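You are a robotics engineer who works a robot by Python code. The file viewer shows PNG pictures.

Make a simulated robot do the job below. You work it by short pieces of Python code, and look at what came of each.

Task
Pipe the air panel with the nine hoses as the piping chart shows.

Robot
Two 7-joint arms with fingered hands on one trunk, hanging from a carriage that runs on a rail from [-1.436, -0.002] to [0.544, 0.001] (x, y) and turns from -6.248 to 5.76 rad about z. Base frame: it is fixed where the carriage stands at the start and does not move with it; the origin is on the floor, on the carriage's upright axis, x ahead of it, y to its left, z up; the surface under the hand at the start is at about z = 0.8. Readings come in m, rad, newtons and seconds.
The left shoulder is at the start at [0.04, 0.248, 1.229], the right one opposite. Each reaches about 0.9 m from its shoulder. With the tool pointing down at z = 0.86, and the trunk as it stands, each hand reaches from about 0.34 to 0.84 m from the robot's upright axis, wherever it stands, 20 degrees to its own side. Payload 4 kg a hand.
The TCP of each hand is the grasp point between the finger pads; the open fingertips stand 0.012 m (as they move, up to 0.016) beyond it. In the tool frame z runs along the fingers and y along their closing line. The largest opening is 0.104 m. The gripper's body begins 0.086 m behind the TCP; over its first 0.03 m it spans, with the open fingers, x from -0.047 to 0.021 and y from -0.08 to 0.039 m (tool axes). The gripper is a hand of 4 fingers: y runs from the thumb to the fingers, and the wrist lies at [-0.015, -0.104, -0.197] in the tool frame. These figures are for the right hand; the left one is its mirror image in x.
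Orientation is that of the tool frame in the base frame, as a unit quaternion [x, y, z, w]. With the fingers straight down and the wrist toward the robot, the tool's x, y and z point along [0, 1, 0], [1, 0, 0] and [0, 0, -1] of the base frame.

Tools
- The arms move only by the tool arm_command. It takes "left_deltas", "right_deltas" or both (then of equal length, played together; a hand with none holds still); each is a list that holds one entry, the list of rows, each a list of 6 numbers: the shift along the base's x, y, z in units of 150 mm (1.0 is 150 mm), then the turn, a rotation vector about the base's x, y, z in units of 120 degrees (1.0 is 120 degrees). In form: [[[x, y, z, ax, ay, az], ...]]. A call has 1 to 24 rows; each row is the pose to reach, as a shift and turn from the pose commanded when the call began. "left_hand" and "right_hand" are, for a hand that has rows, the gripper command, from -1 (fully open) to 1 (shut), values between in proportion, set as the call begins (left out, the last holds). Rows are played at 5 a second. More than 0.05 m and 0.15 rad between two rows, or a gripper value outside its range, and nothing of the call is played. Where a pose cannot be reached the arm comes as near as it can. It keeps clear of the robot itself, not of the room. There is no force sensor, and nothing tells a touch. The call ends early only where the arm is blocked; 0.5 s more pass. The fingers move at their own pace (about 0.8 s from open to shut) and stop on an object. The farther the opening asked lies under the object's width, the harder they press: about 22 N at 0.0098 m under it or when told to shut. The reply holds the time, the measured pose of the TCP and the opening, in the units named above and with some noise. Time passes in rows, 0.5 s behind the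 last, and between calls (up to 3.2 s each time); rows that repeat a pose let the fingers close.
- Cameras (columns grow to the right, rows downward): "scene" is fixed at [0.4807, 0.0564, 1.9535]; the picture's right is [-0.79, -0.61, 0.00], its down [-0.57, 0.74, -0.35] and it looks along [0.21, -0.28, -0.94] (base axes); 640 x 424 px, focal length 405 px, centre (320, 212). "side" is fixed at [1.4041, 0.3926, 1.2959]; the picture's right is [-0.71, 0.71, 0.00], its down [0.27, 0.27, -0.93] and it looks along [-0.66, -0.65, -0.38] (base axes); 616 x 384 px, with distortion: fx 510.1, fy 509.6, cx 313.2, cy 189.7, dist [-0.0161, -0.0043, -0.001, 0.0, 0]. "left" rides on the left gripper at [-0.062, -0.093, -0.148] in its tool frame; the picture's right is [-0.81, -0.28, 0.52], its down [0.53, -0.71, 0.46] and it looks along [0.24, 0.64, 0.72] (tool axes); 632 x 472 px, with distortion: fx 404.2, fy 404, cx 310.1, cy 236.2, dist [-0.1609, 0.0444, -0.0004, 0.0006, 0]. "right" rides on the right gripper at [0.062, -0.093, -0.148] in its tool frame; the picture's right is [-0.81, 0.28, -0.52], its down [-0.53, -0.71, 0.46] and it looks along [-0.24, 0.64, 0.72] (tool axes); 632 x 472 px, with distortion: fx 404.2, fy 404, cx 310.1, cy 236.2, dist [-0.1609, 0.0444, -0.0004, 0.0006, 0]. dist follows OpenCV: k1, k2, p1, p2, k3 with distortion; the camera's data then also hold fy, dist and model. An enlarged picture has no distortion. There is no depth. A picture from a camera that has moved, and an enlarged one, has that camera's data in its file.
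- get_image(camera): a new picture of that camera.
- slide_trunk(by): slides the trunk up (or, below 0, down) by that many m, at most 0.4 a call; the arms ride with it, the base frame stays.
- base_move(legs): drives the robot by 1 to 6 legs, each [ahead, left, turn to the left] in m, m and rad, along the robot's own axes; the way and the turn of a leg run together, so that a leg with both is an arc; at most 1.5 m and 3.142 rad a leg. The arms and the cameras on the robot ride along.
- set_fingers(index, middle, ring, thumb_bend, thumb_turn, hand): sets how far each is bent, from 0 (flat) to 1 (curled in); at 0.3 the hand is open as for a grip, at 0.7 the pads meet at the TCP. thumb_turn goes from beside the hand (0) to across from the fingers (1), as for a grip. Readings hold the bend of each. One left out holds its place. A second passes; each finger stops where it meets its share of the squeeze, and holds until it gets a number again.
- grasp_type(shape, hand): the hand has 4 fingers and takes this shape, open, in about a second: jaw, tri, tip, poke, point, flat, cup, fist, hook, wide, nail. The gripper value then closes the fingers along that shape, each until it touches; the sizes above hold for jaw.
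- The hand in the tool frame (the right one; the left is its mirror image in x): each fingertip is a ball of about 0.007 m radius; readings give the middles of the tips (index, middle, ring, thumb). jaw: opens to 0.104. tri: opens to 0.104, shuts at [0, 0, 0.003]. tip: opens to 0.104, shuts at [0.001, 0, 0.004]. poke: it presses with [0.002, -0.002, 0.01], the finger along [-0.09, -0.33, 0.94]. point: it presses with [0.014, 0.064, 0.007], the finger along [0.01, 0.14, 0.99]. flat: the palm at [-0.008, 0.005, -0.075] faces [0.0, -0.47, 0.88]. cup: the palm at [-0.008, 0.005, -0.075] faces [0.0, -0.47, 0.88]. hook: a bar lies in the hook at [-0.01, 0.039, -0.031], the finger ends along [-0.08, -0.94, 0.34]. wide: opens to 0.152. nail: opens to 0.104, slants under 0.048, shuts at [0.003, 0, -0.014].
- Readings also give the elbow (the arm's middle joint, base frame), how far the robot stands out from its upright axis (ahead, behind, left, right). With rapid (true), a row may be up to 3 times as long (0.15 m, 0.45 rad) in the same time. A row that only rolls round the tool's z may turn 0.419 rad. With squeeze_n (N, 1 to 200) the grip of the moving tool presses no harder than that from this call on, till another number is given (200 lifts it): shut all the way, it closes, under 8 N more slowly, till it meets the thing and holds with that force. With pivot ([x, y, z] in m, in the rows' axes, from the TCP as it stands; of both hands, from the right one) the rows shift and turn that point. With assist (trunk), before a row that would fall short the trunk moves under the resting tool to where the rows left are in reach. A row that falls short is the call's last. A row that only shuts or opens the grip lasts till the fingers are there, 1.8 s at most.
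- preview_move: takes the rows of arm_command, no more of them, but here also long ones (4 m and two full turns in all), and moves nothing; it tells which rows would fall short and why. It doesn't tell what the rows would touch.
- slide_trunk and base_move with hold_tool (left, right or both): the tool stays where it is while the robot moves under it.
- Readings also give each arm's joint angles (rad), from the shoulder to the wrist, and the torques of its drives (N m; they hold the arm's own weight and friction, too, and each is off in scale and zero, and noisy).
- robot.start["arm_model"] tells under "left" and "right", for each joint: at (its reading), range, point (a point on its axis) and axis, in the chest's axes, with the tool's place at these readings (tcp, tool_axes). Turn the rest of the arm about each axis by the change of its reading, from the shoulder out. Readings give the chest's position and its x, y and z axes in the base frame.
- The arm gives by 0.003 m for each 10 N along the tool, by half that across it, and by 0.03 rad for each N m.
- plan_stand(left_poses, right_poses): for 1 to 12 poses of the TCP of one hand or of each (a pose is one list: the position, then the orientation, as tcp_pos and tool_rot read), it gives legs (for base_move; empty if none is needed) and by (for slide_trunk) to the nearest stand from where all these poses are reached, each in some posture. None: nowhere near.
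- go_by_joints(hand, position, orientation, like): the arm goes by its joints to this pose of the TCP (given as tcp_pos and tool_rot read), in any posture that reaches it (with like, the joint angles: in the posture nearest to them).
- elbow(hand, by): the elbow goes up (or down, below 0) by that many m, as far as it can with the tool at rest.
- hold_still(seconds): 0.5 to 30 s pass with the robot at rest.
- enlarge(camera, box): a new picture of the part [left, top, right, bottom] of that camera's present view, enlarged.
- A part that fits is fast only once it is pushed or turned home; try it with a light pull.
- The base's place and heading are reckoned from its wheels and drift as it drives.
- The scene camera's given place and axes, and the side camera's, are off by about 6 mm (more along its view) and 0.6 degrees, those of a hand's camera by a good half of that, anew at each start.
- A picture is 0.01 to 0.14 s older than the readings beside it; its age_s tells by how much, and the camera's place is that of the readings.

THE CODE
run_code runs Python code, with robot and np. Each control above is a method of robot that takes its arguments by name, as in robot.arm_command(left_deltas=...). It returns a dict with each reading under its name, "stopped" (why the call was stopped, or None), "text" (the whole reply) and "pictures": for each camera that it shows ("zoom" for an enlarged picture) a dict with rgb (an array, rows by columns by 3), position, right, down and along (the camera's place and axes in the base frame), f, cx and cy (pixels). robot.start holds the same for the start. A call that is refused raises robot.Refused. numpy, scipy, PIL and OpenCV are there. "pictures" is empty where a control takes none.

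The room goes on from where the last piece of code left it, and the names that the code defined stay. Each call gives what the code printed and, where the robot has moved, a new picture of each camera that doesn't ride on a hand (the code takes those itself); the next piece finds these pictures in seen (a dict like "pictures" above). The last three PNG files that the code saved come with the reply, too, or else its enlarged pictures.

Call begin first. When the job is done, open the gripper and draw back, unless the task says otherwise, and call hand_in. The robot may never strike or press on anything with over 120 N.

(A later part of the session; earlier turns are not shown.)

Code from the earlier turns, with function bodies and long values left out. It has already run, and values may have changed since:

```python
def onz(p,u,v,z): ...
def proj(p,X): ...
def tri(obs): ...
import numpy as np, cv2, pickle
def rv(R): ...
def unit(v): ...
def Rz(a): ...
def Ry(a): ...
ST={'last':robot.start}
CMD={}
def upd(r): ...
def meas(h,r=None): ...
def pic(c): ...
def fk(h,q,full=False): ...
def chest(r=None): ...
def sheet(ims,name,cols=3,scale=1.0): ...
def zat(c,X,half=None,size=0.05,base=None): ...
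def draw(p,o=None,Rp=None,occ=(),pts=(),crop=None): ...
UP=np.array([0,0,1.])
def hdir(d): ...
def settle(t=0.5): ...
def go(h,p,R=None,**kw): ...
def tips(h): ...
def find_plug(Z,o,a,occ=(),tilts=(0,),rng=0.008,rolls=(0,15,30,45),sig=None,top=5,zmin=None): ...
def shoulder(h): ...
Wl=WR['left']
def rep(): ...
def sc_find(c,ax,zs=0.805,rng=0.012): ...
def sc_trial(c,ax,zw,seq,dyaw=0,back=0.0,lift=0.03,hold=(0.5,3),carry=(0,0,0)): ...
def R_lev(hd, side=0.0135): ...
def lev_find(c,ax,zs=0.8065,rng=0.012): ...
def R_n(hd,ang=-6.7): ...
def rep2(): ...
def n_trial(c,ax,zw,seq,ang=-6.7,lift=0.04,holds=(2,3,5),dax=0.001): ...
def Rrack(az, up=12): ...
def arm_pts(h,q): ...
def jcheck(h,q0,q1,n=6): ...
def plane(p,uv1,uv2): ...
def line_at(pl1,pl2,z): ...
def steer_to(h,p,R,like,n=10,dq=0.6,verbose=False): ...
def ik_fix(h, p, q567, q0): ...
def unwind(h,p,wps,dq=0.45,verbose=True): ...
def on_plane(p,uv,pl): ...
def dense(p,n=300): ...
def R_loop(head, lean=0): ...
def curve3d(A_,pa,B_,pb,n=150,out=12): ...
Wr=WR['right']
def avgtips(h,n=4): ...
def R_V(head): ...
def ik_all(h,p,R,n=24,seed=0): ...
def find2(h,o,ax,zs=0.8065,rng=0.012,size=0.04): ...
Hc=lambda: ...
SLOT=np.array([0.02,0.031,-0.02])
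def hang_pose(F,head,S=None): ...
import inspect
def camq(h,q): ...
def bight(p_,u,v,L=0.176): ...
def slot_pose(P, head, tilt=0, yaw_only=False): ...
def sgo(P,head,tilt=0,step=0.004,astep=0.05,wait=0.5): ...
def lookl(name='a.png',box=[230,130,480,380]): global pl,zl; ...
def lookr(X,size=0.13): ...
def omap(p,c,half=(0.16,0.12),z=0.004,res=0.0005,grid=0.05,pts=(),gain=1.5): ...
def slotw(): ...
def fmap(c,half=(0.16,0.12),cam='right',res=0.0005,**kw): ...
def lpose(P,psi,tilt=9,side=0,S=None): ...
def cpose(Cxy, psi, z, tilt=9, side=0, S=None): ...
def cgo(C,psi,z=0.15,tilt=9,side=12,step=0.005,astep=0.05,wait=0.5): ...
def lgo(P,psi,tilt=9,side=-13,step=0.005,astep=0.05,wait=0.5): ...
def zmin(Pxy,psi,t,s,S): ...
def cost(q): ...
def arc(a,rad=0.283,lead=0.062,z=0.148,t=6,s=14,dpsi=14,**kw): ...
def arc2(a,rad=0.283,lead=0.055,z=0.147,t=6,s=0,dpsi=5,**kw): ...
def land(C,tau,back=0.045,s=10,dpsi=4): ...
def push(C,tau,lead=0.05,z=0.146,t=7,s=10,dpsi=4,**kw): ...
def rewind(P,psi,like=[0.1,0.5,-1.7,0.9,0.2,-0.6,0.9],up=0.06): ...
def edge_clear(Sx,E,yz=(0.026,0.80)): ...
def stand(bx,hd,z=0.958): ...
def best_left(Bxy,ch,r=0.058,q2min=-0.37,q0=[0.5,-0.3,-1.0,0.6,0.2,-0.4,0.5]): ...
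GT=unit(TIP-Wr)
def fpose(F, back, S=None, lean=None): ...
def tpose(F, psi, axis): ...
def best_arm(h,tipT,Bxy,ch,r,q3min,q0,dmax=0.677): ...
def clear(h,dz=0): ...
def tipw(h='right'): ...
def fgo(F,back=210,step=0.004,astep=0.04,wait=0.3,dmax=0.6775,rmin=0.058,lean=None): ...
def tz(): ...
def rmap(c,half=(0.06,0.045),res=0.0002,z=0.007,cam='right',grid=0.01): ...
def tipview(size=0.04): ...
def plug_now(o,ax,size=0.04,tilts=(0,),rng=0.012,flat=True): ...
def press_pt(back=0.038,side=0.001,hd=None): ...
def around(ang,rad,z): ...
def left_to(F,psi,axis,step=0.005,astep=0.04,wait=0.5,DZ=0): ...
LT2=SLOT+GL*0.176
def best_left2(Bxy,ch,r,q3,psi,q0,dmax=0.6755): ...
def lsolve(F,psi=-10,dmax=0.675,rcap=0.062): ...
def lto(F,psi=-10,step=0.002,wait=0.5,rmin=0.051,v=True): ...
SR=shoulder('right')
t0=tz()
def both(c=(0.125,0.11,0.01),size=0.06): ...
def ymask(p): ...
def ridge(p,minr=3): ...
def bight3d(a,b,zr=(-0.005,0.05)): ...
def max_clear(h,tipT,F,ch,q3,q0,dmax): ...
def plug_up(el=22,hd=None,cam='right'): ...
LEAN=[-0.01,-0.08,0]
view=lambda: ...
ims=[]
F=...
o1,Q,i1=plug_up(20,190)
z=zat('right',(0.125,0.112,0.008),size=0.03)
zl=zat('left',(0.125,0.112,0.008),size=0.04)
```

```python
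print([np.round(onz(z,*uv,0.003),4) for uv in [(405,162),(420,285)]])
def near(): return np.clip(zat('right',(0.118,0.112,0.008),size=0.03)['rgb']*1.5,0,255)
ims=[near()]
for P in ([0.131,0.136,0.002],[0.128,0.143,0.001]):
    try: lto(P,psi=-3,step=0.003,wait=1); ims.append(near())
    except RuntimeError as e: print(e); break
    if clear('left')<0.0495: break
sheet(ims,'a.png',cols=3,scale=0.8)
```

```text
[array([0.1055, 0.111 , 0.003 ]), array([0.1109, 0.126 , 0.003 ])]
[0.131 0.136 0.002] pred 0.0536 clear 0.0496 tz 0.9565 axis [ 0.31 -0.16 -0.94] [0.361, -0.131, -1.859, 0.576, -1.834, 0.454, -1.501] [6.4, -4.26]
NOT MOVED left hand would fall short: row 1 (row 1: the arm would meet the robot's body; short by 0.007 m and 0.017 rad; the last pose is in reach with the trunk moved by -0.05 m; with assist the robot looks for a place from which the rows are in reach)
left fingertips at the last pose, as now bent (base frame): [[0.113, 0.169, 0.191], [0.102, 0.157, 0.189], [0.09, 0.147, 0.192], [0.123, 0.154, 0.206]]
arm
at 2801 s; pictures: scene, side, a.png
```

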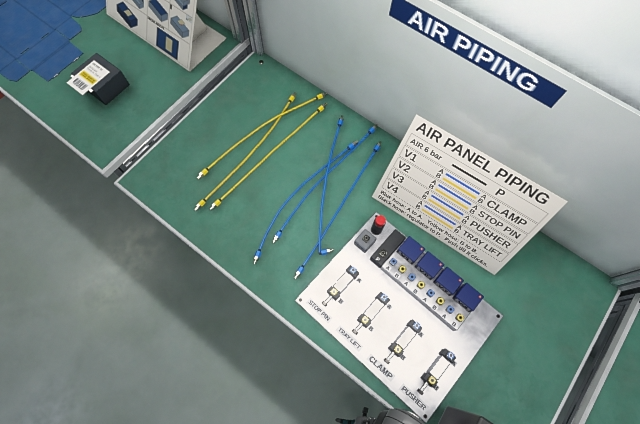

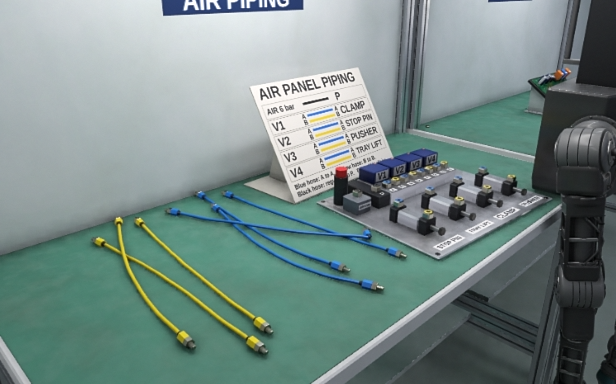

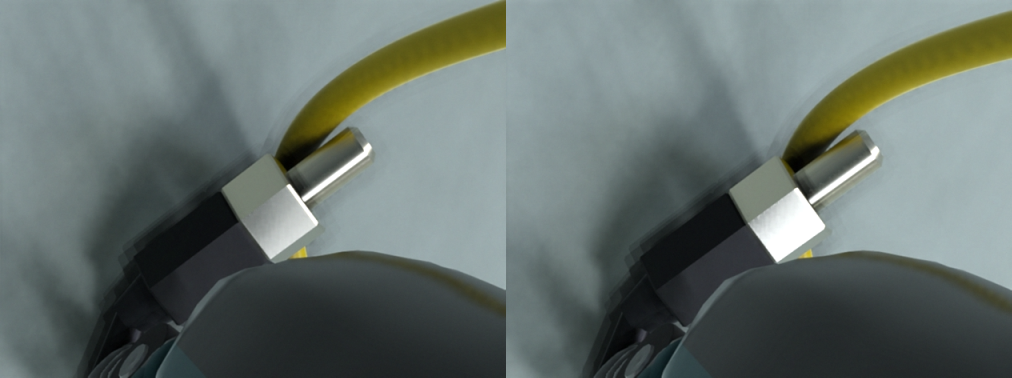

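```python
ims=[]
for z in (0.014,0.017,0.024):
    F[2]=z; r=fgo(F,203,step=0.001,lean=LEAN); ims.append(near())
o1,Q,i1=plug_up(8,190); fgo(F+[0.012,0.022,0.006],203,step=0.003,lean=LEAN); ims.append(np.clip(zat('right',(0.118,0.112,0.008),size=0.045)['rgb']*1.5,0,255)); o1,Q,i1=plug_up(8,190); ims.append(i1)
sheet(ims,'a.png',cols=3,scale=0.8)
```

```text
right plug [0.1112 0.1157 0.0154] hd 182.1 rise 22.0 score 0.64
right plug [0.1111 0.1143 0.016 ] hd 182.8 rise 22.1 score 0.68
at 2813 s; pictures: scene, side, a.png
```

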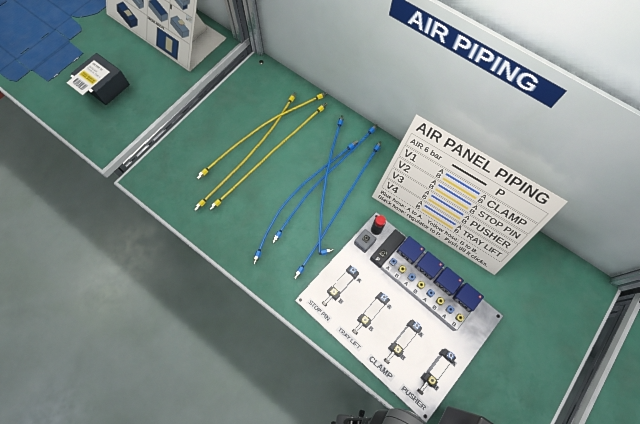

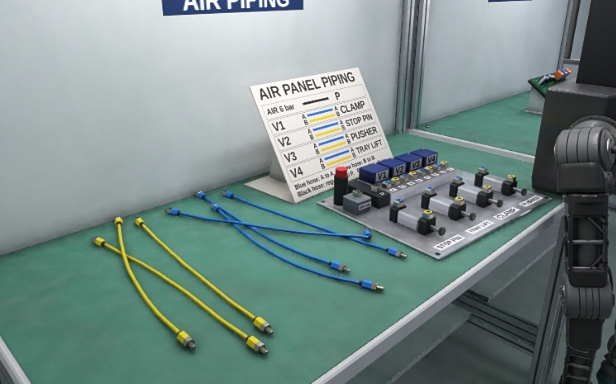

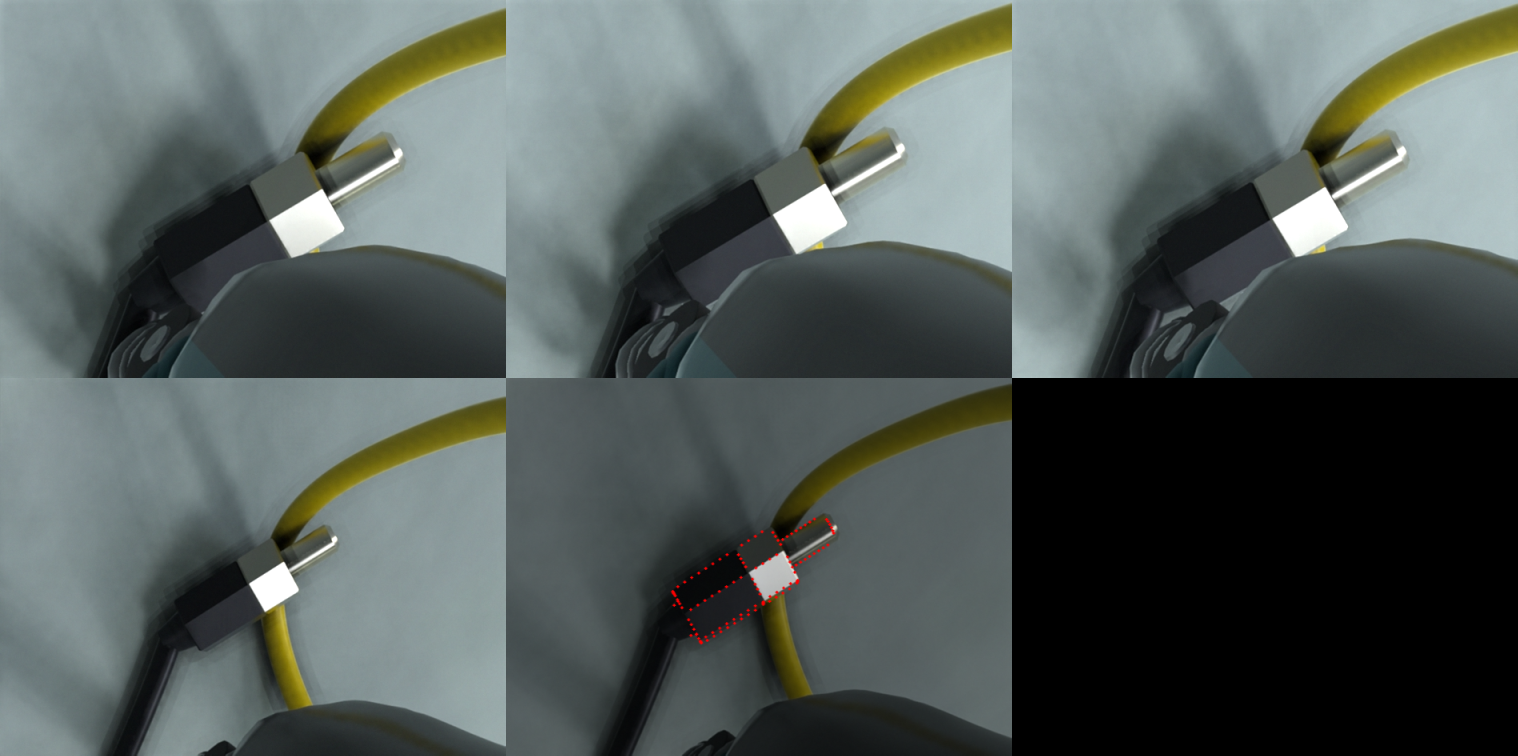

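```python
c0=(0.112,0.115,0.008)
fgo([0.165,0.175,0.035],200,step=0.004,lean=LEAN); A_=zat('right',c0,size=0.04); print(A_['position'])
fgo([0.235,0.17,0.045],185,step=0.005,lean=[-0.08,-0.05,0]); B_=zat('right',c0,size=0.04); print(B_['position'],clear('right'),tz())
a=hdir(182)*np.cos(np.radians(22))+UP*np.sin(np.radians(22)); f=[find_plug(z,np.array([0.111,0.1145,0.016]),a,(),rng=0.006)[:3] for z in (A_,B_)]; print([np.round(x[0],4) for x in f])
o3=tri([(A_,*proj(A_,f[0][0])),(B_,*proj(B_,f[1][0]))]); print(o3)
X=bight3d(A_,B_,(-0.01,0.03)); print(np.round(X[::3],4)); sheet([draw(A_,*f[0][:2]),draw(B_,*f[1][:2])],'a.png',cols=2)
```

```text
[0.2397 0.1033 0.2564]
[0.2903 0.0803 0.2641] 0.0724 0.9564999999999999
[array([0.1118, 0.1159, 0.017 ]), array([0.1172, 0.1138, 0.0154])]
(array([ 0.0923,  0.1182, -0.0201]), [0.0004, 0.0004])
[[0.1141 0.1398 0.0015]
 [0.1146 0.143  0.0015]
 [0.1153 0.1464 0.0025]
 [0.1159 0.1497 0.0035]
 [0.1164 0.1531 0.0045]
 [0.1177 0.1562 0.007 ]
 [0.1178 0.1599 0.008 ]
 [0.119  0.163  0.011 ]
 [0.1192 0.1666 0.0125]
 [0.1196 0.1702 0.015 ]
 [0.1207 0.1731 0.019 ]
 [0.1215 0.1747 0.0215]
 [0.1116 0.1808 0.008 ]]
at 2823 s; pictures: scene, side, a.png
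```

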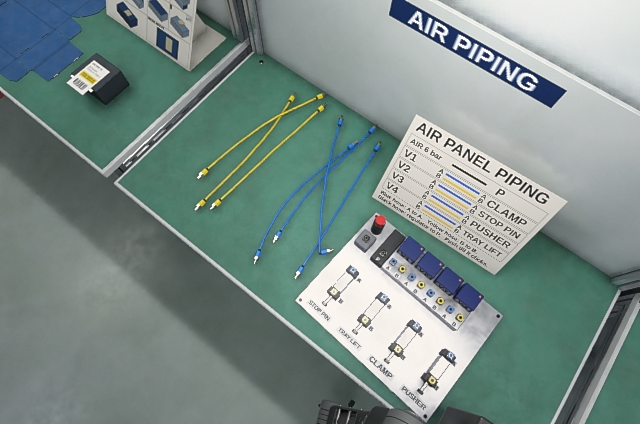

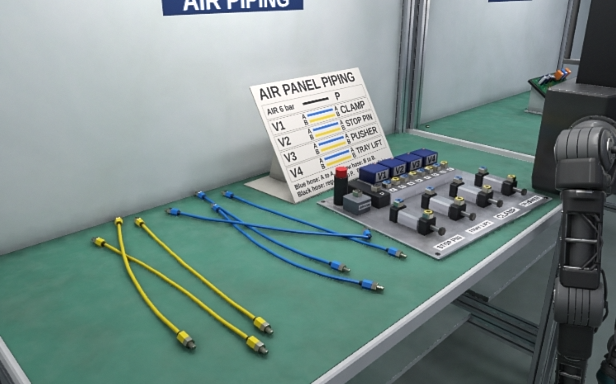

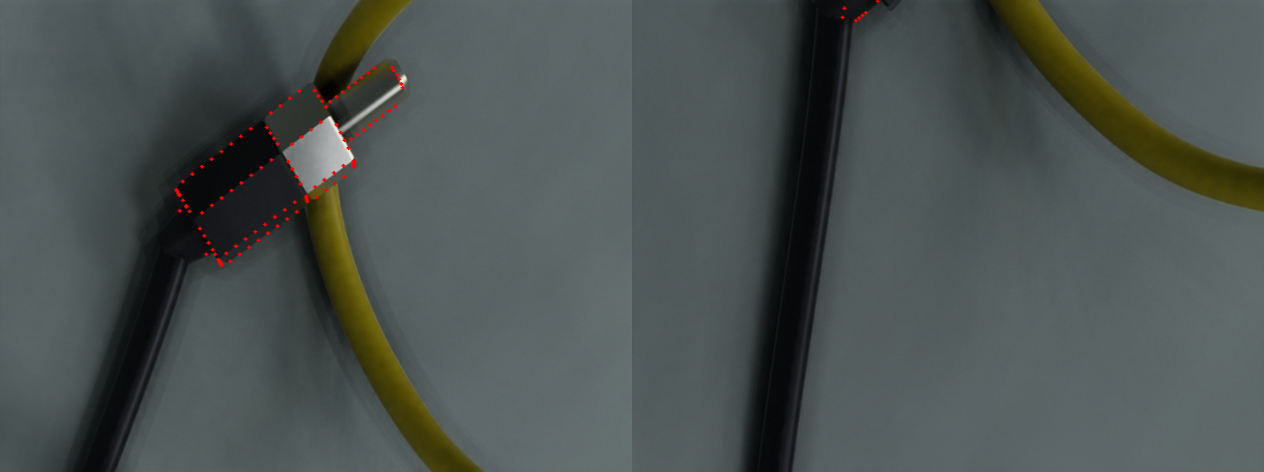

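```python
h1=onz(A_,170,268,0.0045); h2=onz(A_,112,425,0.004); hd_h=np.degrees(np.arctan2(*(h2-h1)[1::-1])); print(h1,h2,hd_h)
J=f[0][0]-f[0][1][:,2]*0.033; print('joint',J); u=hdir(hd_h); F=h1+u*((J-h1)@u+0.009)+hdir(hd_h-90)*0.0005; print(F)
LEAN=[0,-0.09,0]; fgo([0.17,0.15,0.03],203,step=0.005,lean=LEAN); F[2]=0.022; fgo(F,203,step=0.003,lean=LEAN); ims=[near()]
for z in (0.015,0.0128):
    F[2]=z; r=fgo(F,203,step=0.001,dmax=0.679,lean=LEAN); print(np.round(tipw(),4),clear('right'),tz(),r['right_joint angles'][3],r['right_joint torques'][:2])
ims.append(near())
for P in ([0.132,0.128,0.003],[0.133,0.120,0.004],[0.134,0.114,0.005]):
    try: lto(P,psi=-3,step=0.004,wait=1,rmin=0.05); ims.append(near())
    except RuntimeError as e: print(e); break
    if clear('left')<0.049: break
sheet(ims,'a.png',cols=3,scale=0.8)
```

```text
[0.1422 0.1201 0.0045] [0.1647 0.1361 0.004 ] 35.46240661249809
joint [0.1423 0.1176 0.0045]
[0.1487 0.1242 0.0045]
[0.1499 0.1237 0.0158] 0.0568 0.9564999999999999 0.44 [3.11, -0.9]
[0.1487 0.1238 0.0134] 0.0539 0.9564999999999999 0.379 [3.08, 0.03]
[0.132 0.128 0.003] pred 0.0503 clear 0.0493 tz 0.9565 axis [ 0.31 -0.2  -0.93] [0.358, -0.14, -1.847, 0.559, -1.81, 0.466, -1.534] [5.15, -4.87]
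lsolve e 0.0000 clear 0.0494
at 2840 s; pictures: scene, side, a.png
```

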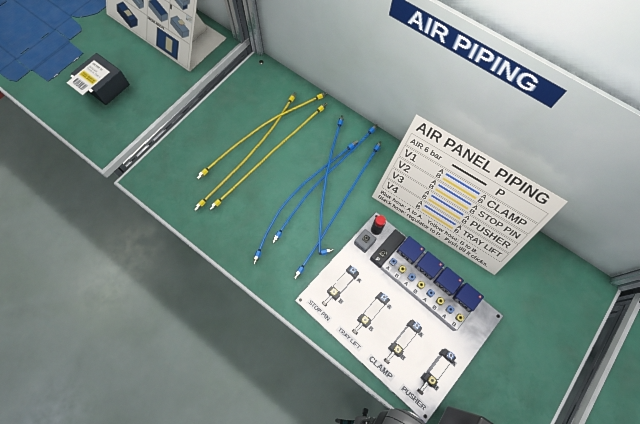

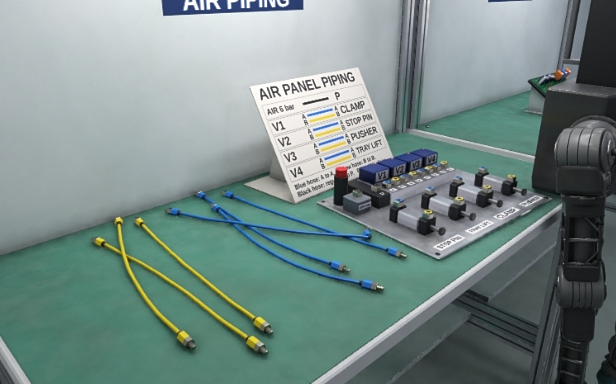

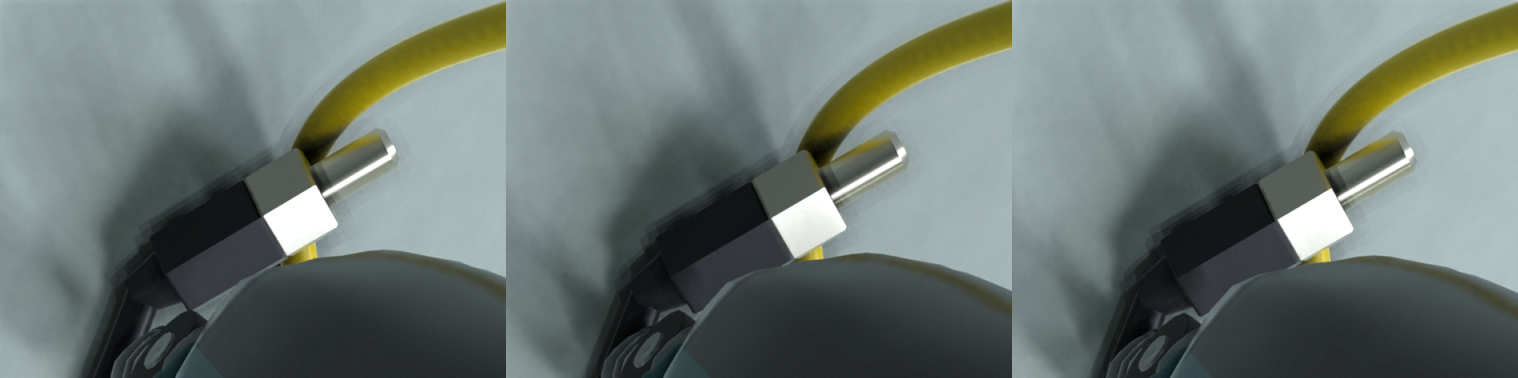

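```python
lto([0.120,0.130,0.005],psi=-3,step=0.004,wait=0.5,rmin=0.049); lto([0.100,0.130,0.009],psi=-3,step=0.004,wait=0.5,rmin=0.049)
r=upd(robot.elbow(hand='left',by=0.025)); settle(2); print(r['stopped'],tz(),clear('left'),ST['last']['left_joint angles'],ST['last']['left_joint torques'],tipw(),clear('right'))
a,b,ims=both((0.105,0.12,0.008),0.05); X=bight3d(a,b,(-0.002,0.03)); print(np.round(X[::4],4)); sheet(ims,'a.png',cols=2)
```

```text
[0.12  0.13  0.005] pred 0.0529 clear 0.0489 tz 0.9565 axis [ 0.29 -0.22 -0.93] [0.337, -0.115, -1.717, 0.571, -1.892, 0.531, -1.576] [5.31, -4.61]
[0.1   0.13  0.009] pred 0.0544 clear 0.0511 tz 0.9565 axis [ 0.27 -0.28 -0.92] [0.358, -0.12, -1.677, 0.531, -1.813, 0.616, -1.663] [6.42, -4.31]
None 0.9564999999999999 0.0704 [0.546, -0.209, -2.391, 0.536, -1.018, 0.428, -1.717] [7.72, -4.39, 4.06, 1.48, 0.15, -0.04, -0.02] [0.1489 0.1238 0.0135] 0.054
[[0.0732 0.1102 0.027 ]
 [0.0726 0.1117 0.019 ]
 [0.078  0.1472 0.0095]
 [0.0782 0.1529 0.0115]
 [0.069  0.161  0.0005]
 [0.0703 0.1632 0.005 ]]
at 2851 s; pictures: scene, side, a.png
```

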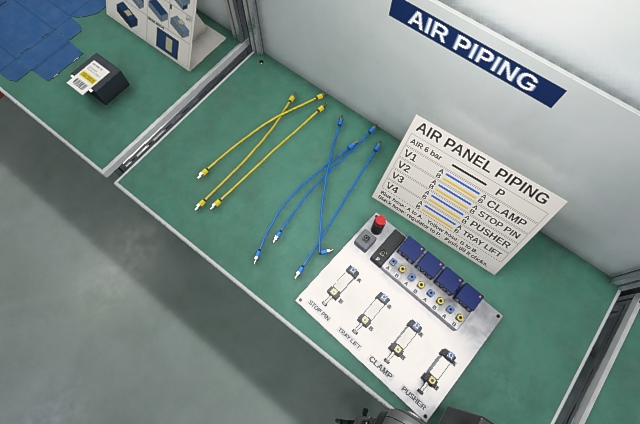

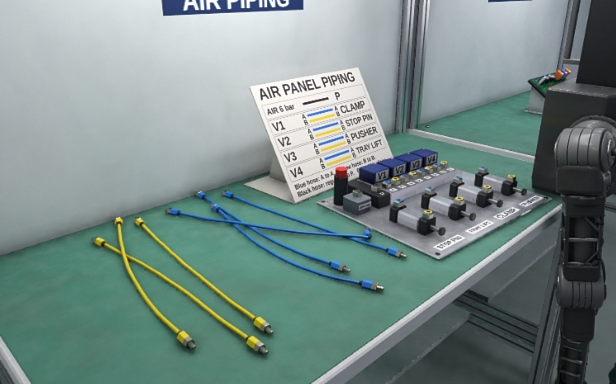

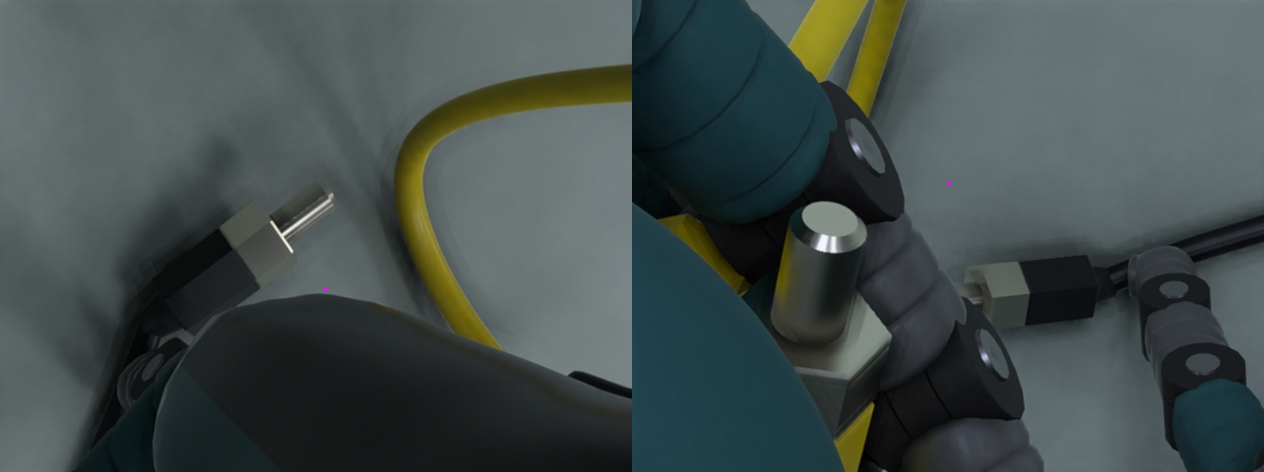

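```python
print([np.round(onz(a,*uv,0.004),4) for uv in [(408,180),(420,240),(440,290),(470,340)]])
p,R=meas('left'); LT2_old=LT2.copy(); LT2=R.T@(np.array([0.080,0.132,0.004])-p); print(LT2,np.linalg.norm(LT2-Wl),np.linalg.norm(LT2-SLOT))
src=inspect.getsource(lsolve).replace("a0=unit([0.33,-0.13,-0.94])","a0=unit(A0)"); exec(src); A0=[0.39,-0.2,-0.9]
F[2]=0.012; r=fgo(F,203,step=0.001,dmax=0.679,lean=LEAN); print(np.round(tipw(),4),clear('right'))
o1,Q,i1=plug_up(22,183)
lto([0.085,0.1155,0.0075],psi=-3,step=0.006,wait=2)
a,b,ims=both((0.105,0.12,0.008),0.05); sheet(ims+[i1],'a.png',cols=3,scale=0.8); print([np.round(onz(a,*uv,0.006),4) for uv in ridge(a)[0][::60]])
```

```text
[array([0.0724, 0.1212, 0.004 ]), array([0.0753, 0.1343, 0.004 ]), array([0.0756, 0.1467, 0.004 ]), array([0.0736, 0.1609, 0.004 ])]
[0.0355 0.1577 0.0977] 0.3951212711361994 0.17360369973021014
[0.1489 0.1238 0.0135] 0.054
right plug [0.1109 0.1126 0.0148] hd 188.8 rise 20.5 score 0.61
[0.085  0.1155 0.0075] pred 0.073 clear 0.0669 tz 0.9565 axis [ 0.39 -0.2  -0.9 ] [0.524, -0.01, -2.225, 0.801, -1.408, 0.244, -1.553] [7.25, -2.97]
[array([0.0542, 0.0898, 0.006 ]), array([0.0604, 0.0918, 0.006 ]), array([0.0701, 0.0994, 0.006 ]), array([0.0735, 0.1107, 0.006 ]), array([0.0728, 0.1251, 0.006 ]), array([0.0692, 0.1412, 0.006 ]), array([0.064 , 0.1558, 0.006 ]), array([0.0555, 0.1703, 0.006 ]), array([0.0447, 0.1839, 0.006 ])]
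at 2856 s; pictures: scene, side, a.png
```

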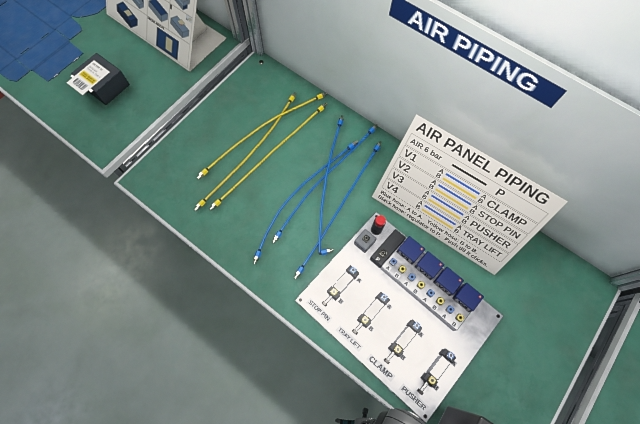

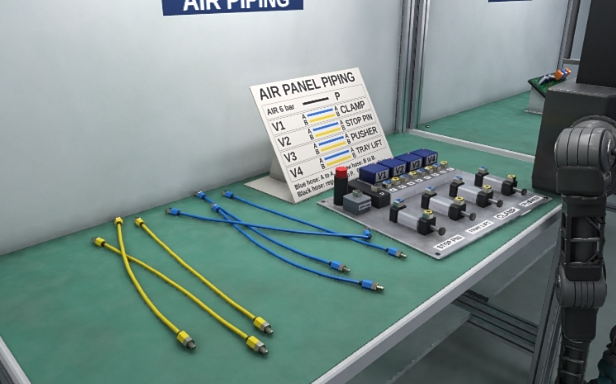

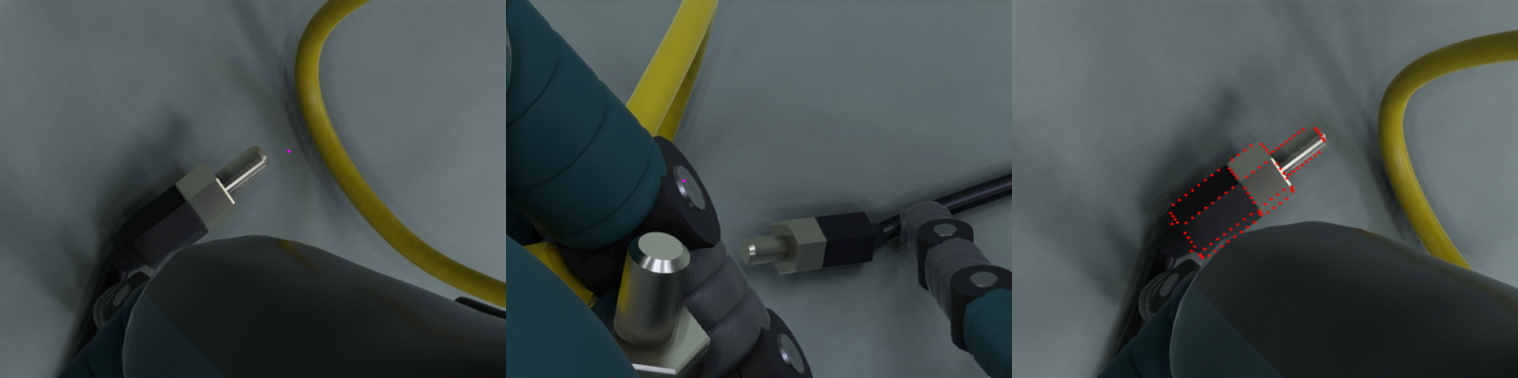

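```python
F[2]=0.011; r=fgo(F,203,step=0.001,dmax=0.6795,lean=LEAN); print(np.round(tipw(),4),clear('right'),tz(),r['right_joint angles'][3],r['right_joint torques'][:4]); ims=[]
def near(c=(0.108,0.112,0.008),s=0.04): return np.clip(zat('right',c,size=s)['rgb']*1.5,0,255)
for P in ([0.105,0.117,0.0075],[0.120,0.118,0.0075],[0.132,0.119,0.0075]):
    try: lto(P,psi=-3,step=0.005,wait=1,rmin=0.05); ims.append(near())
    except RuntimeError as e: print(e); break
    if clear('left')<0.049: break
sheet(ims,'a.png',cols=3,scale=0.8)
```

```text
raised by 0.0003
[0.1497 0.1242 0.0135] 0.0533 0.9564999999999999 0.326 [3.26, -0.89, 0.54, 2.06]
[0.105  0.117  0.0075] pred 0.0645 clear 0.0596 tz 0.9565 axis [ 0.39 -0.2  -0.9 ] [0.45, -0.042, -2.08, 0.721, -1.52, 0.316, -1.578] [6.13, -3.56]
[0.12   0.118  0.0075] pred 0.058 clear 0.0529 tz 0.9565 axis [ 0.36 -0.18 -0.92] [0.403, -0.077, -1.984, 0.695, -1.765, 0.365, -1.431] [6.33, -4.01]
[0.132  0.119  0.0075] pred 0.0529 clear 0.0481 tz 0.9565 axis [ 0.36 -0.19 -0.91] [0.347, -0.113, -1.855, 0.62, -1.819, 0.41, -1.518] [5.57, -4.15]
at 2864 s; pictures: scene, side, a.png
```

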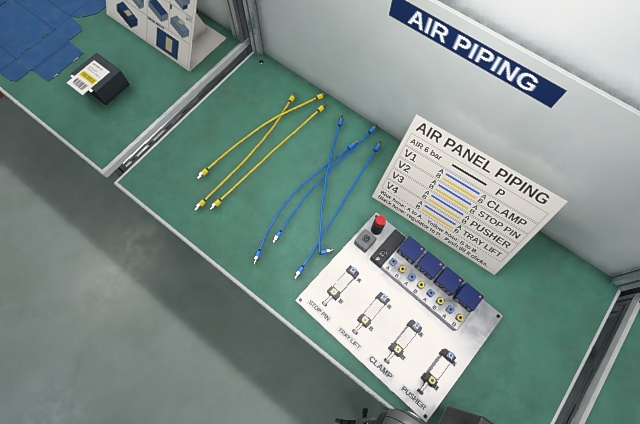

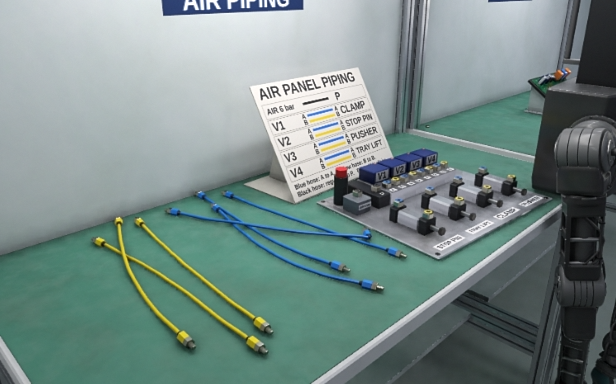

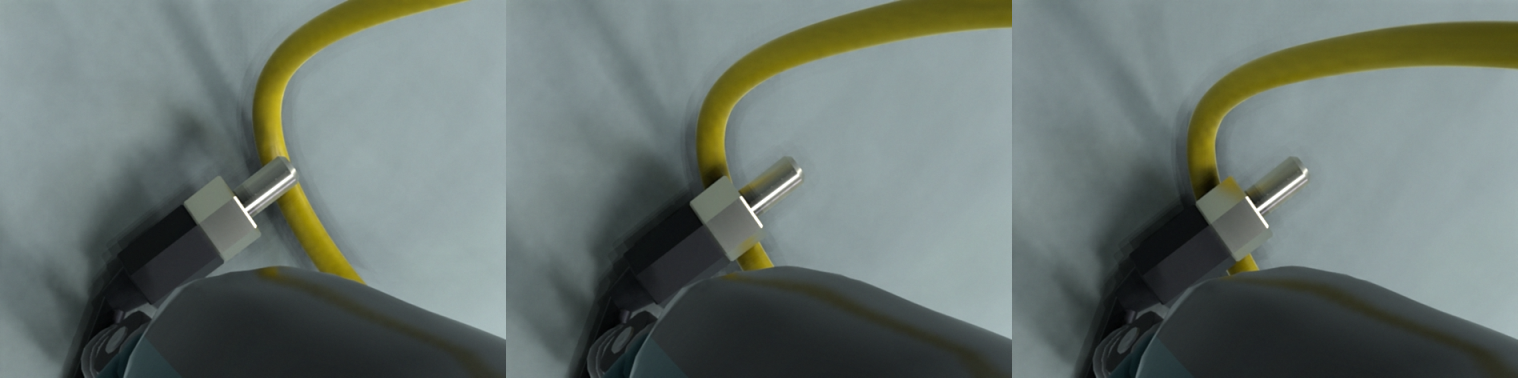

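```python
r=upd(robot.elbow(hand='left',by=0.02)); settle(1); print(r['stopped'],tz(),clear('left'),ST['last']['left_joint angles'],ST['last']['left_joint torques'],tipw(),clear('right'))
z=zat('right',(0.108,0.112,0.008),size=0.04); print([np.round(onz(z,*uv,0.005),4) for uv in ridge(z)[0][::40]][-8:])
o1,Q,i1=plug_up(22,188); sheet([np.clip(z['rgb']*1.5,0,255),i1],'a.png',cols=2)
```

```text
None 0.9564999999999999 0.0528 [0.394, -0.131, -2.002, 0.618, -1.684, 0.363, -1.497] [5.67, -4.36, 3.31, 4.36, 0.2, -0.27, -0.06] [0.1487 0.1243 0.0127] 0.0537
[array([0.0835, 0.0926, 0.005 ]), array([0.0904, 0.0907, 0.005 ]), array([0.098 , 0.0896, 0.005 ]), array([0.1057, 0.0906, 0.005 ]), array([0.1108, 0.095 , 0.005 ]), array([0.1133, 0.0998, 0.005 ]), array([0.1097, 0.107 , 0.005 ]), array([0.1133, 0.1235, 0.005 ])]
right plug [0.1128 0.1114 0.0167] hd 190.3 rise 24.5 score 0.59
at 2866 s; pictures: scene, side, a.png
```

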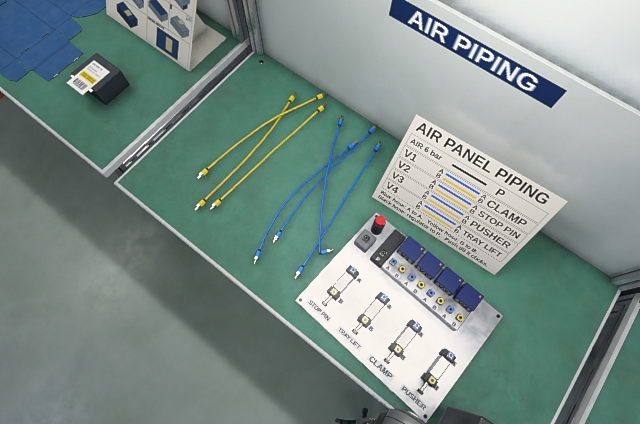

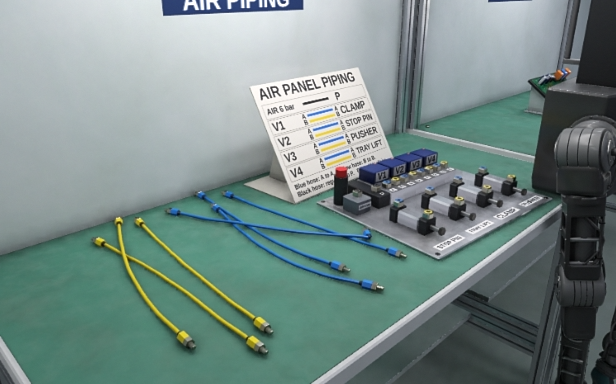

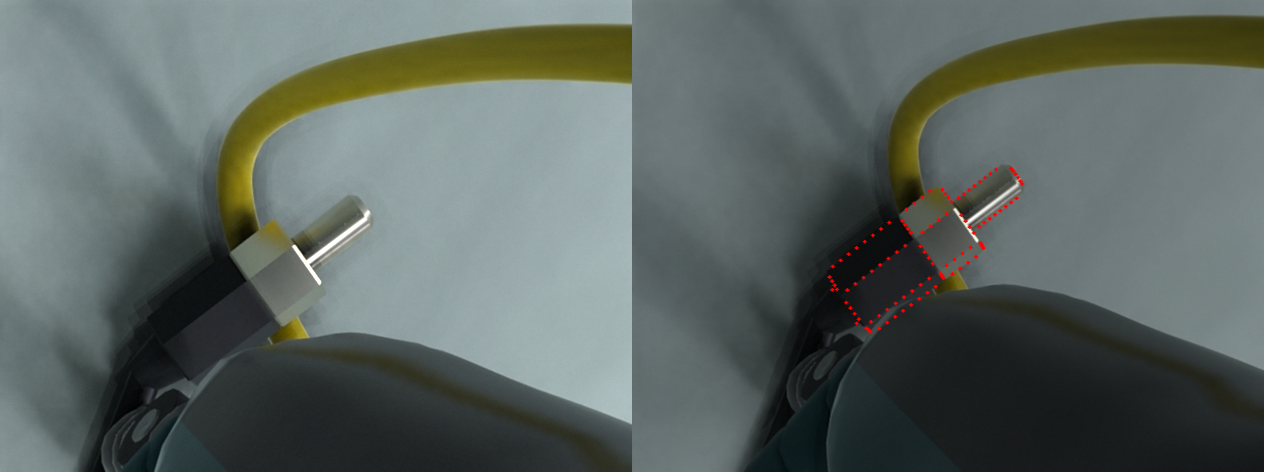

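```python
ims=[]
try: lto([0.132,0.125,0.005],psi=-3,step=0.007,wait=1.5,rmin=0.05)
except RuntimeError as e: print(e)
r=upd(robot.elbow(hand='left',by=0.02)); settle(1); print(clear('left'),ST['last']['left_joint angles'])
ims.append(near())
for z in (0.015,0.024):
    F[2]=z; r=fgo(F,203,step=0.001,lean=LEAN)
fgo(F+[0.008,0.018,0.006],203,step=0.003,lean=LEAN); z=zat('right',(0.108,0.112,0.008),size=0.04); ims.append(np.clip(z['rgb']*1.5,0,255))
print([np.round(onz(z,*uv,0.004),4) for uv in ridge(z)[0][::30] if 0.098<onz(z,*uv,0.004)[1]<0.14 and onz(z,*uv,0.004)[0]>0.1]); o1,Q,i1=plug_up(18,188); sheet(ims+[i1],'a.png',cols=3,scale=0.8)
```

```text
[0.132 0.125 0.005] pred 0.0528 clear 0.0505 tz 0.9565 axis [ 0.37 -0.17 -0.92] [0.377, -0.122, -1.951, 0.616, -1.733, 0.363, -1.511] [5.49, -4.9]
0.0561 [0.429, -0.147, -2.117, 0.618, -1.578, 0.309, -1.491]
[array([0.1177, 0.1004, 0.004 ]), array([0.108 , 0.1082, 0.004 ]), array([0.1144, 0.1057, 0.004 ]), array([0.1154, 0.1231, 0.004 ]), array([0.1164, 0.1249, 0.004 ]), array([0.1155, 0.1315, 0.004 ]), array([0.1141, 0.1382, 0.004 ])]
right plug [0.1124 0.1105 0.0163] hd 192.4 rise 21.4 score 0.64
at 2877 s; pictures: scene, side, a.png
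```

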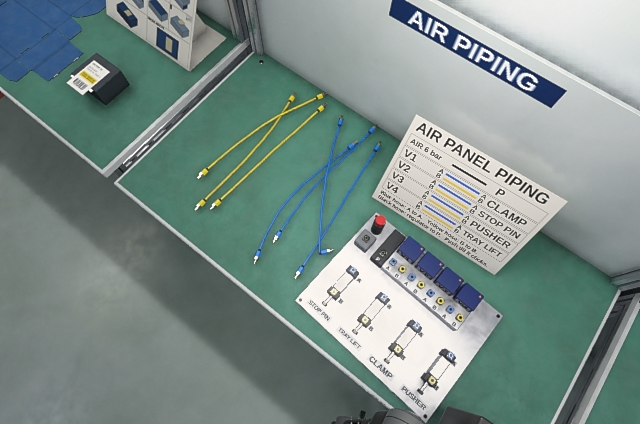

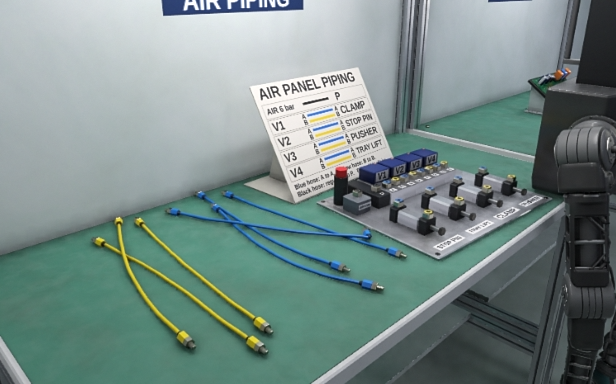

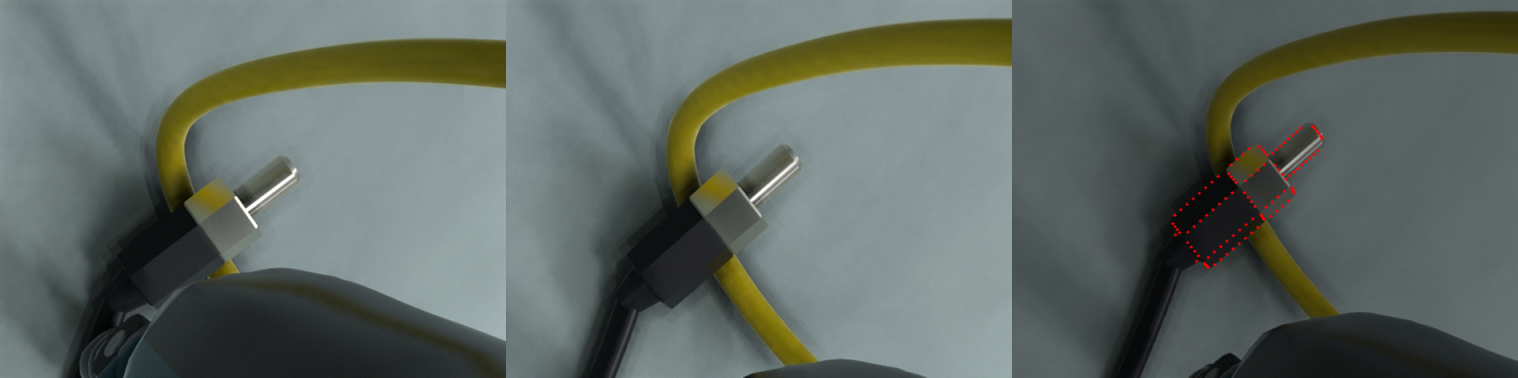

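```python
PLo,PLQ=o1,Q; ch=(np.r_[chest()[0][:2],0.9578],chest()[1]); print(ST['last']['right_joint angles'])
for Ft in ([0.112,0.111,0.031],[0.11,0.11,0.023],[0.10,0.108,0.022],[0.09,0.106,0.021]):
    row=[]
    for ln in ([0,-0.05,0],[0,-0.1,0],[-0.06,-0.1,0],[-0.1,-0.12,0],[-0.15,-0.12,0]):
        p,R,d=fpose(Ft,203,SR,ln); qn=np.array(ST['last']['right_joint angles']); 
        def res(v):
            x,T=fk('right',np.r_[v[:2],-2.0,v[2:]]); return np.r_[ch[0]+ch[1]@x-p,0.25*rv(ch[1]@T@R.T)]
        from scipy.optimize import least_squares
        s=least_squares(res,np.delete(qn,2),bounds=([-1,-1,0.2,-3,-2,-3],[2,2,2,3,2,3])); x,T,P,A=fk('right',np.r_[s.x[:2],-2.0,s.x[2:]],True)
        row.append((float(round(d,4)),int(1000*edge_clear(ch[0]+ch[1]@P[1],ch[0]+ch[1]@P[3])),int(1000*(p+R@(Wr+GT*0.095))[0])))
    print(Ft,row)
p,R=meas('left'); B=np.array([0.1185,0.112,0.004]); print('slot',slotw(),'dist',np.linalg.norm(slotw()-B),'tips',np.round(tips('left'),3))
for dx,ht in ((0.04,0),(0.04,6),(0.055,0),(0.055,6),(0.055,12),(0.07,8)):
    s0=slotw(); L=np.linalg.norm(s0-B); s1=s0+[-dx,0,0]; s1[2]=B[2]+np.sqrt(L*L-np.sum((s1-B)[:2]**2)); R1=Ry(-ht)@R; p1=s1-R1@SLOT; qn=np.array(ST['last']['left_joint angles'])
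    def res(v):
        x,T=fk('left',np.r_[v[:2],-2.1,v[2:]]); return np.r_[ch[0]+ch[1]@x-p1,0.25*rv(ch[1]@T@R1.T)]
    s=least_squares(res,np.delete(qn,2)); x,T,P,A=fk('left',np.r_[s.x[:2],-2.1,s.x[2:]],True)
    print(dx,ht,np.round(s1,3),'d',round(np.linalg.norm(p1+R1@Wl-shoulder('left')),4),'clear',round(edge_clear(ch[0]+ch[1]@P[1],ch[0]+ch[1]@P[3]),4),np.round(s.x,2),'thumb',np.round(p1+R1@[0,-0.025,0.004],3))
```

```text
[0.291, 0.237, -2.044, 0.665, 0.262, -0.496, -0.122]
[0.112, 0.111, 0.031] [(0.6621, 59, 135), (0.6635, 62, 135), (0.6642, 61, 145), (0.6662, 61, 152), (0.6683, 60, 160)]
[0.11, 0.11, 0.023] [(0.6702, 55, 133), (0.6716, 57, 133), (0.6723, 56, 143), (0.6743, 55, 150), (0.6764, 53, 158)]
[0.1, 0.108, 0.022] [(0.6724, 53, 125), (0.6739, 54, 125), (0.6745, 54, 135), (0.6765, 53, 142), (0.6786, 48, 150)]
[0.09, 0.106, 0.021] [(0.6748, 50, 117), (0.6762, 52, 117), (0.6769, 51, 127), (0.6788, 47, 134), (0.6809, 46, 142)]
slot [0.0876 0.15   0.1707] dist 0.17372901253933368 tips [[0.125 0.151 0.198]
 [0.113 0.139 0.195]
 [0.103 0.128 0.196]
 [0.134 0.135 0.213]]
0.04 0 [0.048 0.15  0.158] d 0.6599 clear 0.0557 [ 0.43 -0.06  0.65 -1.48  0.29 -1.64] thumb [0.094 0.135 0.2  ]
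0.04 6 [0.048 0.15  0.158] d 0.6634 clear 0.0531 [ 0.41 -0.05  0.6  -0.93  0.26 -2.21] thumb [0.089 0.135 0.204]
0.055 0 [0.033 0.15  0.15 ] d 0.6623 clear 0.0539 [ 0.42 -0.05  0.61 -1.36  0.28 -1.77] thumb [0.079 0.135 0.192]
0.055 6 [0.033 0.15  0.15 ] d 0.6664 clear 0.0509 [ 0.4  -0.05  0.55 -0.79  0.28 -2.36] thumb [0.074 0.135 0.197]
0.055 12 [0.033 0.15  0.15 ] d 0.6736 clear 0.0449 [ 0.35 -0.08  0.41 -0.33  0.4  -2.85] thumb [0.069 0.135 0.201]
0.07 8 [0.018 0.15  0.14 ] d 0.674 clear 0.0444 [ 0.35 -0.08  0.4  -0.47  0.37 -2.71] thumb [0.058 0.135 0.188]
at 2877 s; pictures: none, as the robot has not moved
```

```python
fgo([0.175,0.15,0.032],203,step=0.004,lean=LEAN)
def slot_to(s1,R1=None,step=0.004,wait=0.5):
    R1=CMD['left'][1] if R1 is None else R1; r=go('left',np.array(s1)-R1@SLOT,R1,step=step,astep=0.02)
    if r is None or r['bad']: raise RuntimeError('arm')
    settle(wait); print('slot',np.round(slotw(),4),'clear',clear('left'),tz(),r['left_joint angles'],r['left_joint torques'][:2]); return r
s0=CMD['left'][0]+CMD['left'][1]@SLOT; L0=np.linalg.norm(s0-B); print(s0,L0); ims=[]
for dx,cmp_ in ((0.017,0.0015),(0.034,0.0025),(0.05,0.003)):
    s1=s0+[-dx,0.002,0]; s1[2]=B[2]+np.sqrt((L0-cmp_)**2-np.sum((s1-B)[:2]**2)); slot_to(s1,step=0.006); ims.append(near())
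    if clear('left')<0.053: r=upd(robot.elbow(hand='left',by=0.015)); settle(); print(clear('left'))
sheet(ims,'a.png',cols=3,scale=0.8)
```

```text
[0.0892 0.1538 0.1707] 0.1743963394738332
slot [0.071  0.1524 0.1645] clear 0.0516 0.9564999999999999 [0.398, -0.093, -2.0, 0.634, -1.649, 0.337, -1.553] [5.88, -4.47]
0.0624
slot [0.0532 0.1517 0.1582] clear 0.0577 0.9564999999999999 [0.449, -0.091, -2.173, 0.637, -1.401, 0.269, -1.637] [5.82, -3.66]
slot [0.0382 0.1504 0.1496] clear 0.0523 0.9564999999999999 [0.391, -0.056, -2.028, 0.6, -1.452, 0.305, -1.751] [6.49, -3.76]
0.0576
at 2887 s; pictures: scene, side, a.png
```

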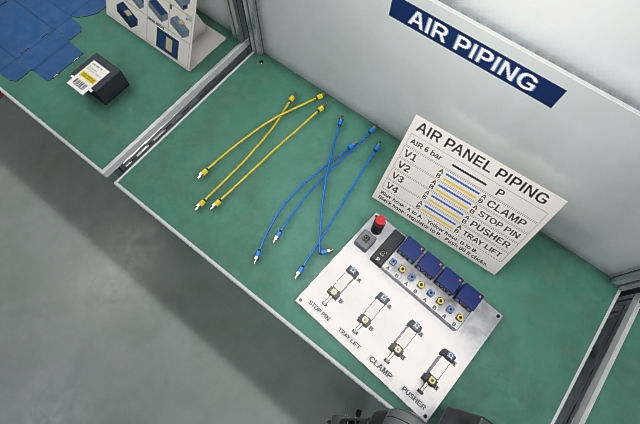

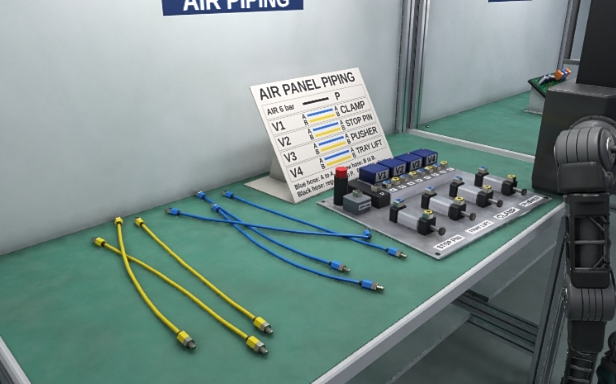

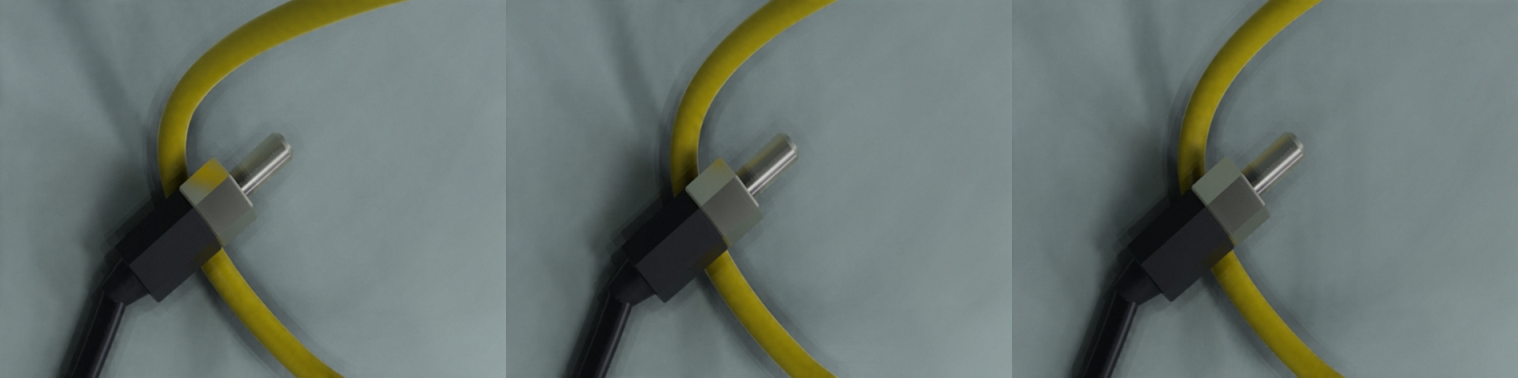

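```python
s1=s0+[-0.06,0.004,0]; s1[2]=B[2]+np.sqrt((L0-0.003)**2-np.sum((s1-B)[:2]**2)); slot_to(s1,step=0.011)
r=upd(robot.elbow(hand='left',by=0.015)); settle(); print(clear('left'),np.round(tips('left'),3))
LEAN=[-0.06,-0.1,0]; fgo([0.14,0.128,0.036],203,step=0.004,lean=LEAN)
o1,Q,i1=plug_up(20,191); a=Q[:,2]; upv=unit(UP-a*a[2]); print('roll normals z',[round(float((Q@Rz(k))[:,0]@upv),2) for k in range(0,180,30)])
z=zat('right',(0.112,0.112,0.008),size=0.035); print([np.round(onz(z,*uv,0.003),4) for uv in ridge(z)[0][::25] if 0.098<onz(z,*uv,0.003)[1]<0.135 and onz(z,*uv,0.003)[0]>0.1])
o2=onz(z,*proj(z,o1),0.026*a[2]+0.007*np.sqrt(1-a[2]**2)); print(o2); ball=o2-a*0.0095+upv*0.014; print('ball',ball,clear('right'),ST['last']['right_joint angles'])
sheet([i1,np.clip(z['rgb']*1.5,0,255),pic('left')],'a.png',cols=3,scale=0.8)
```

```text
slot [0.0279 0.1536 0.1437] clear 0.0559 0.9564999999999999 [0.431, -0.094, -2.224, 0.552, -1.058, 0.257, -1.955] [6.4, -3.6]
0.0559 [[0.066 0.153 0.172]
 [0.055 0.14  0.168]
 [0.044 0.129 0.171]
 [0.075 0.136 0.187]]
right plug [0.1133 0.1103 0.0191] hd 193.0 rise 25.0 score 0.64
roll normals z [0.0, -0.5, -0.87, -1.0, -0.87, -0.5]
[array([0.1148, 0.098 , 0.003 ]), array([0.1154, 0.101 , 0.003 ]), array([0.1168, 0.1016, 0.003 ]), array([0.1134, 0.1222, 0.003 ]), array([0.1179, 0.1235, 0.003 ]), array([0.115 , 0.1263, 0.003 ]), array([0.1136, 0.1303, 0.003 ]), array([0.1125, 0.1318, 0.003 ])]
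[0.1124 0.1106 0.0173]
ball [0.1265 0.1138 0.026 ] 0.0687 [0.283, 0.265, -2.026, 0.71, 0.218, -0.442, -0.106]
at 2893 s; pictures: scene, side, a.png
```

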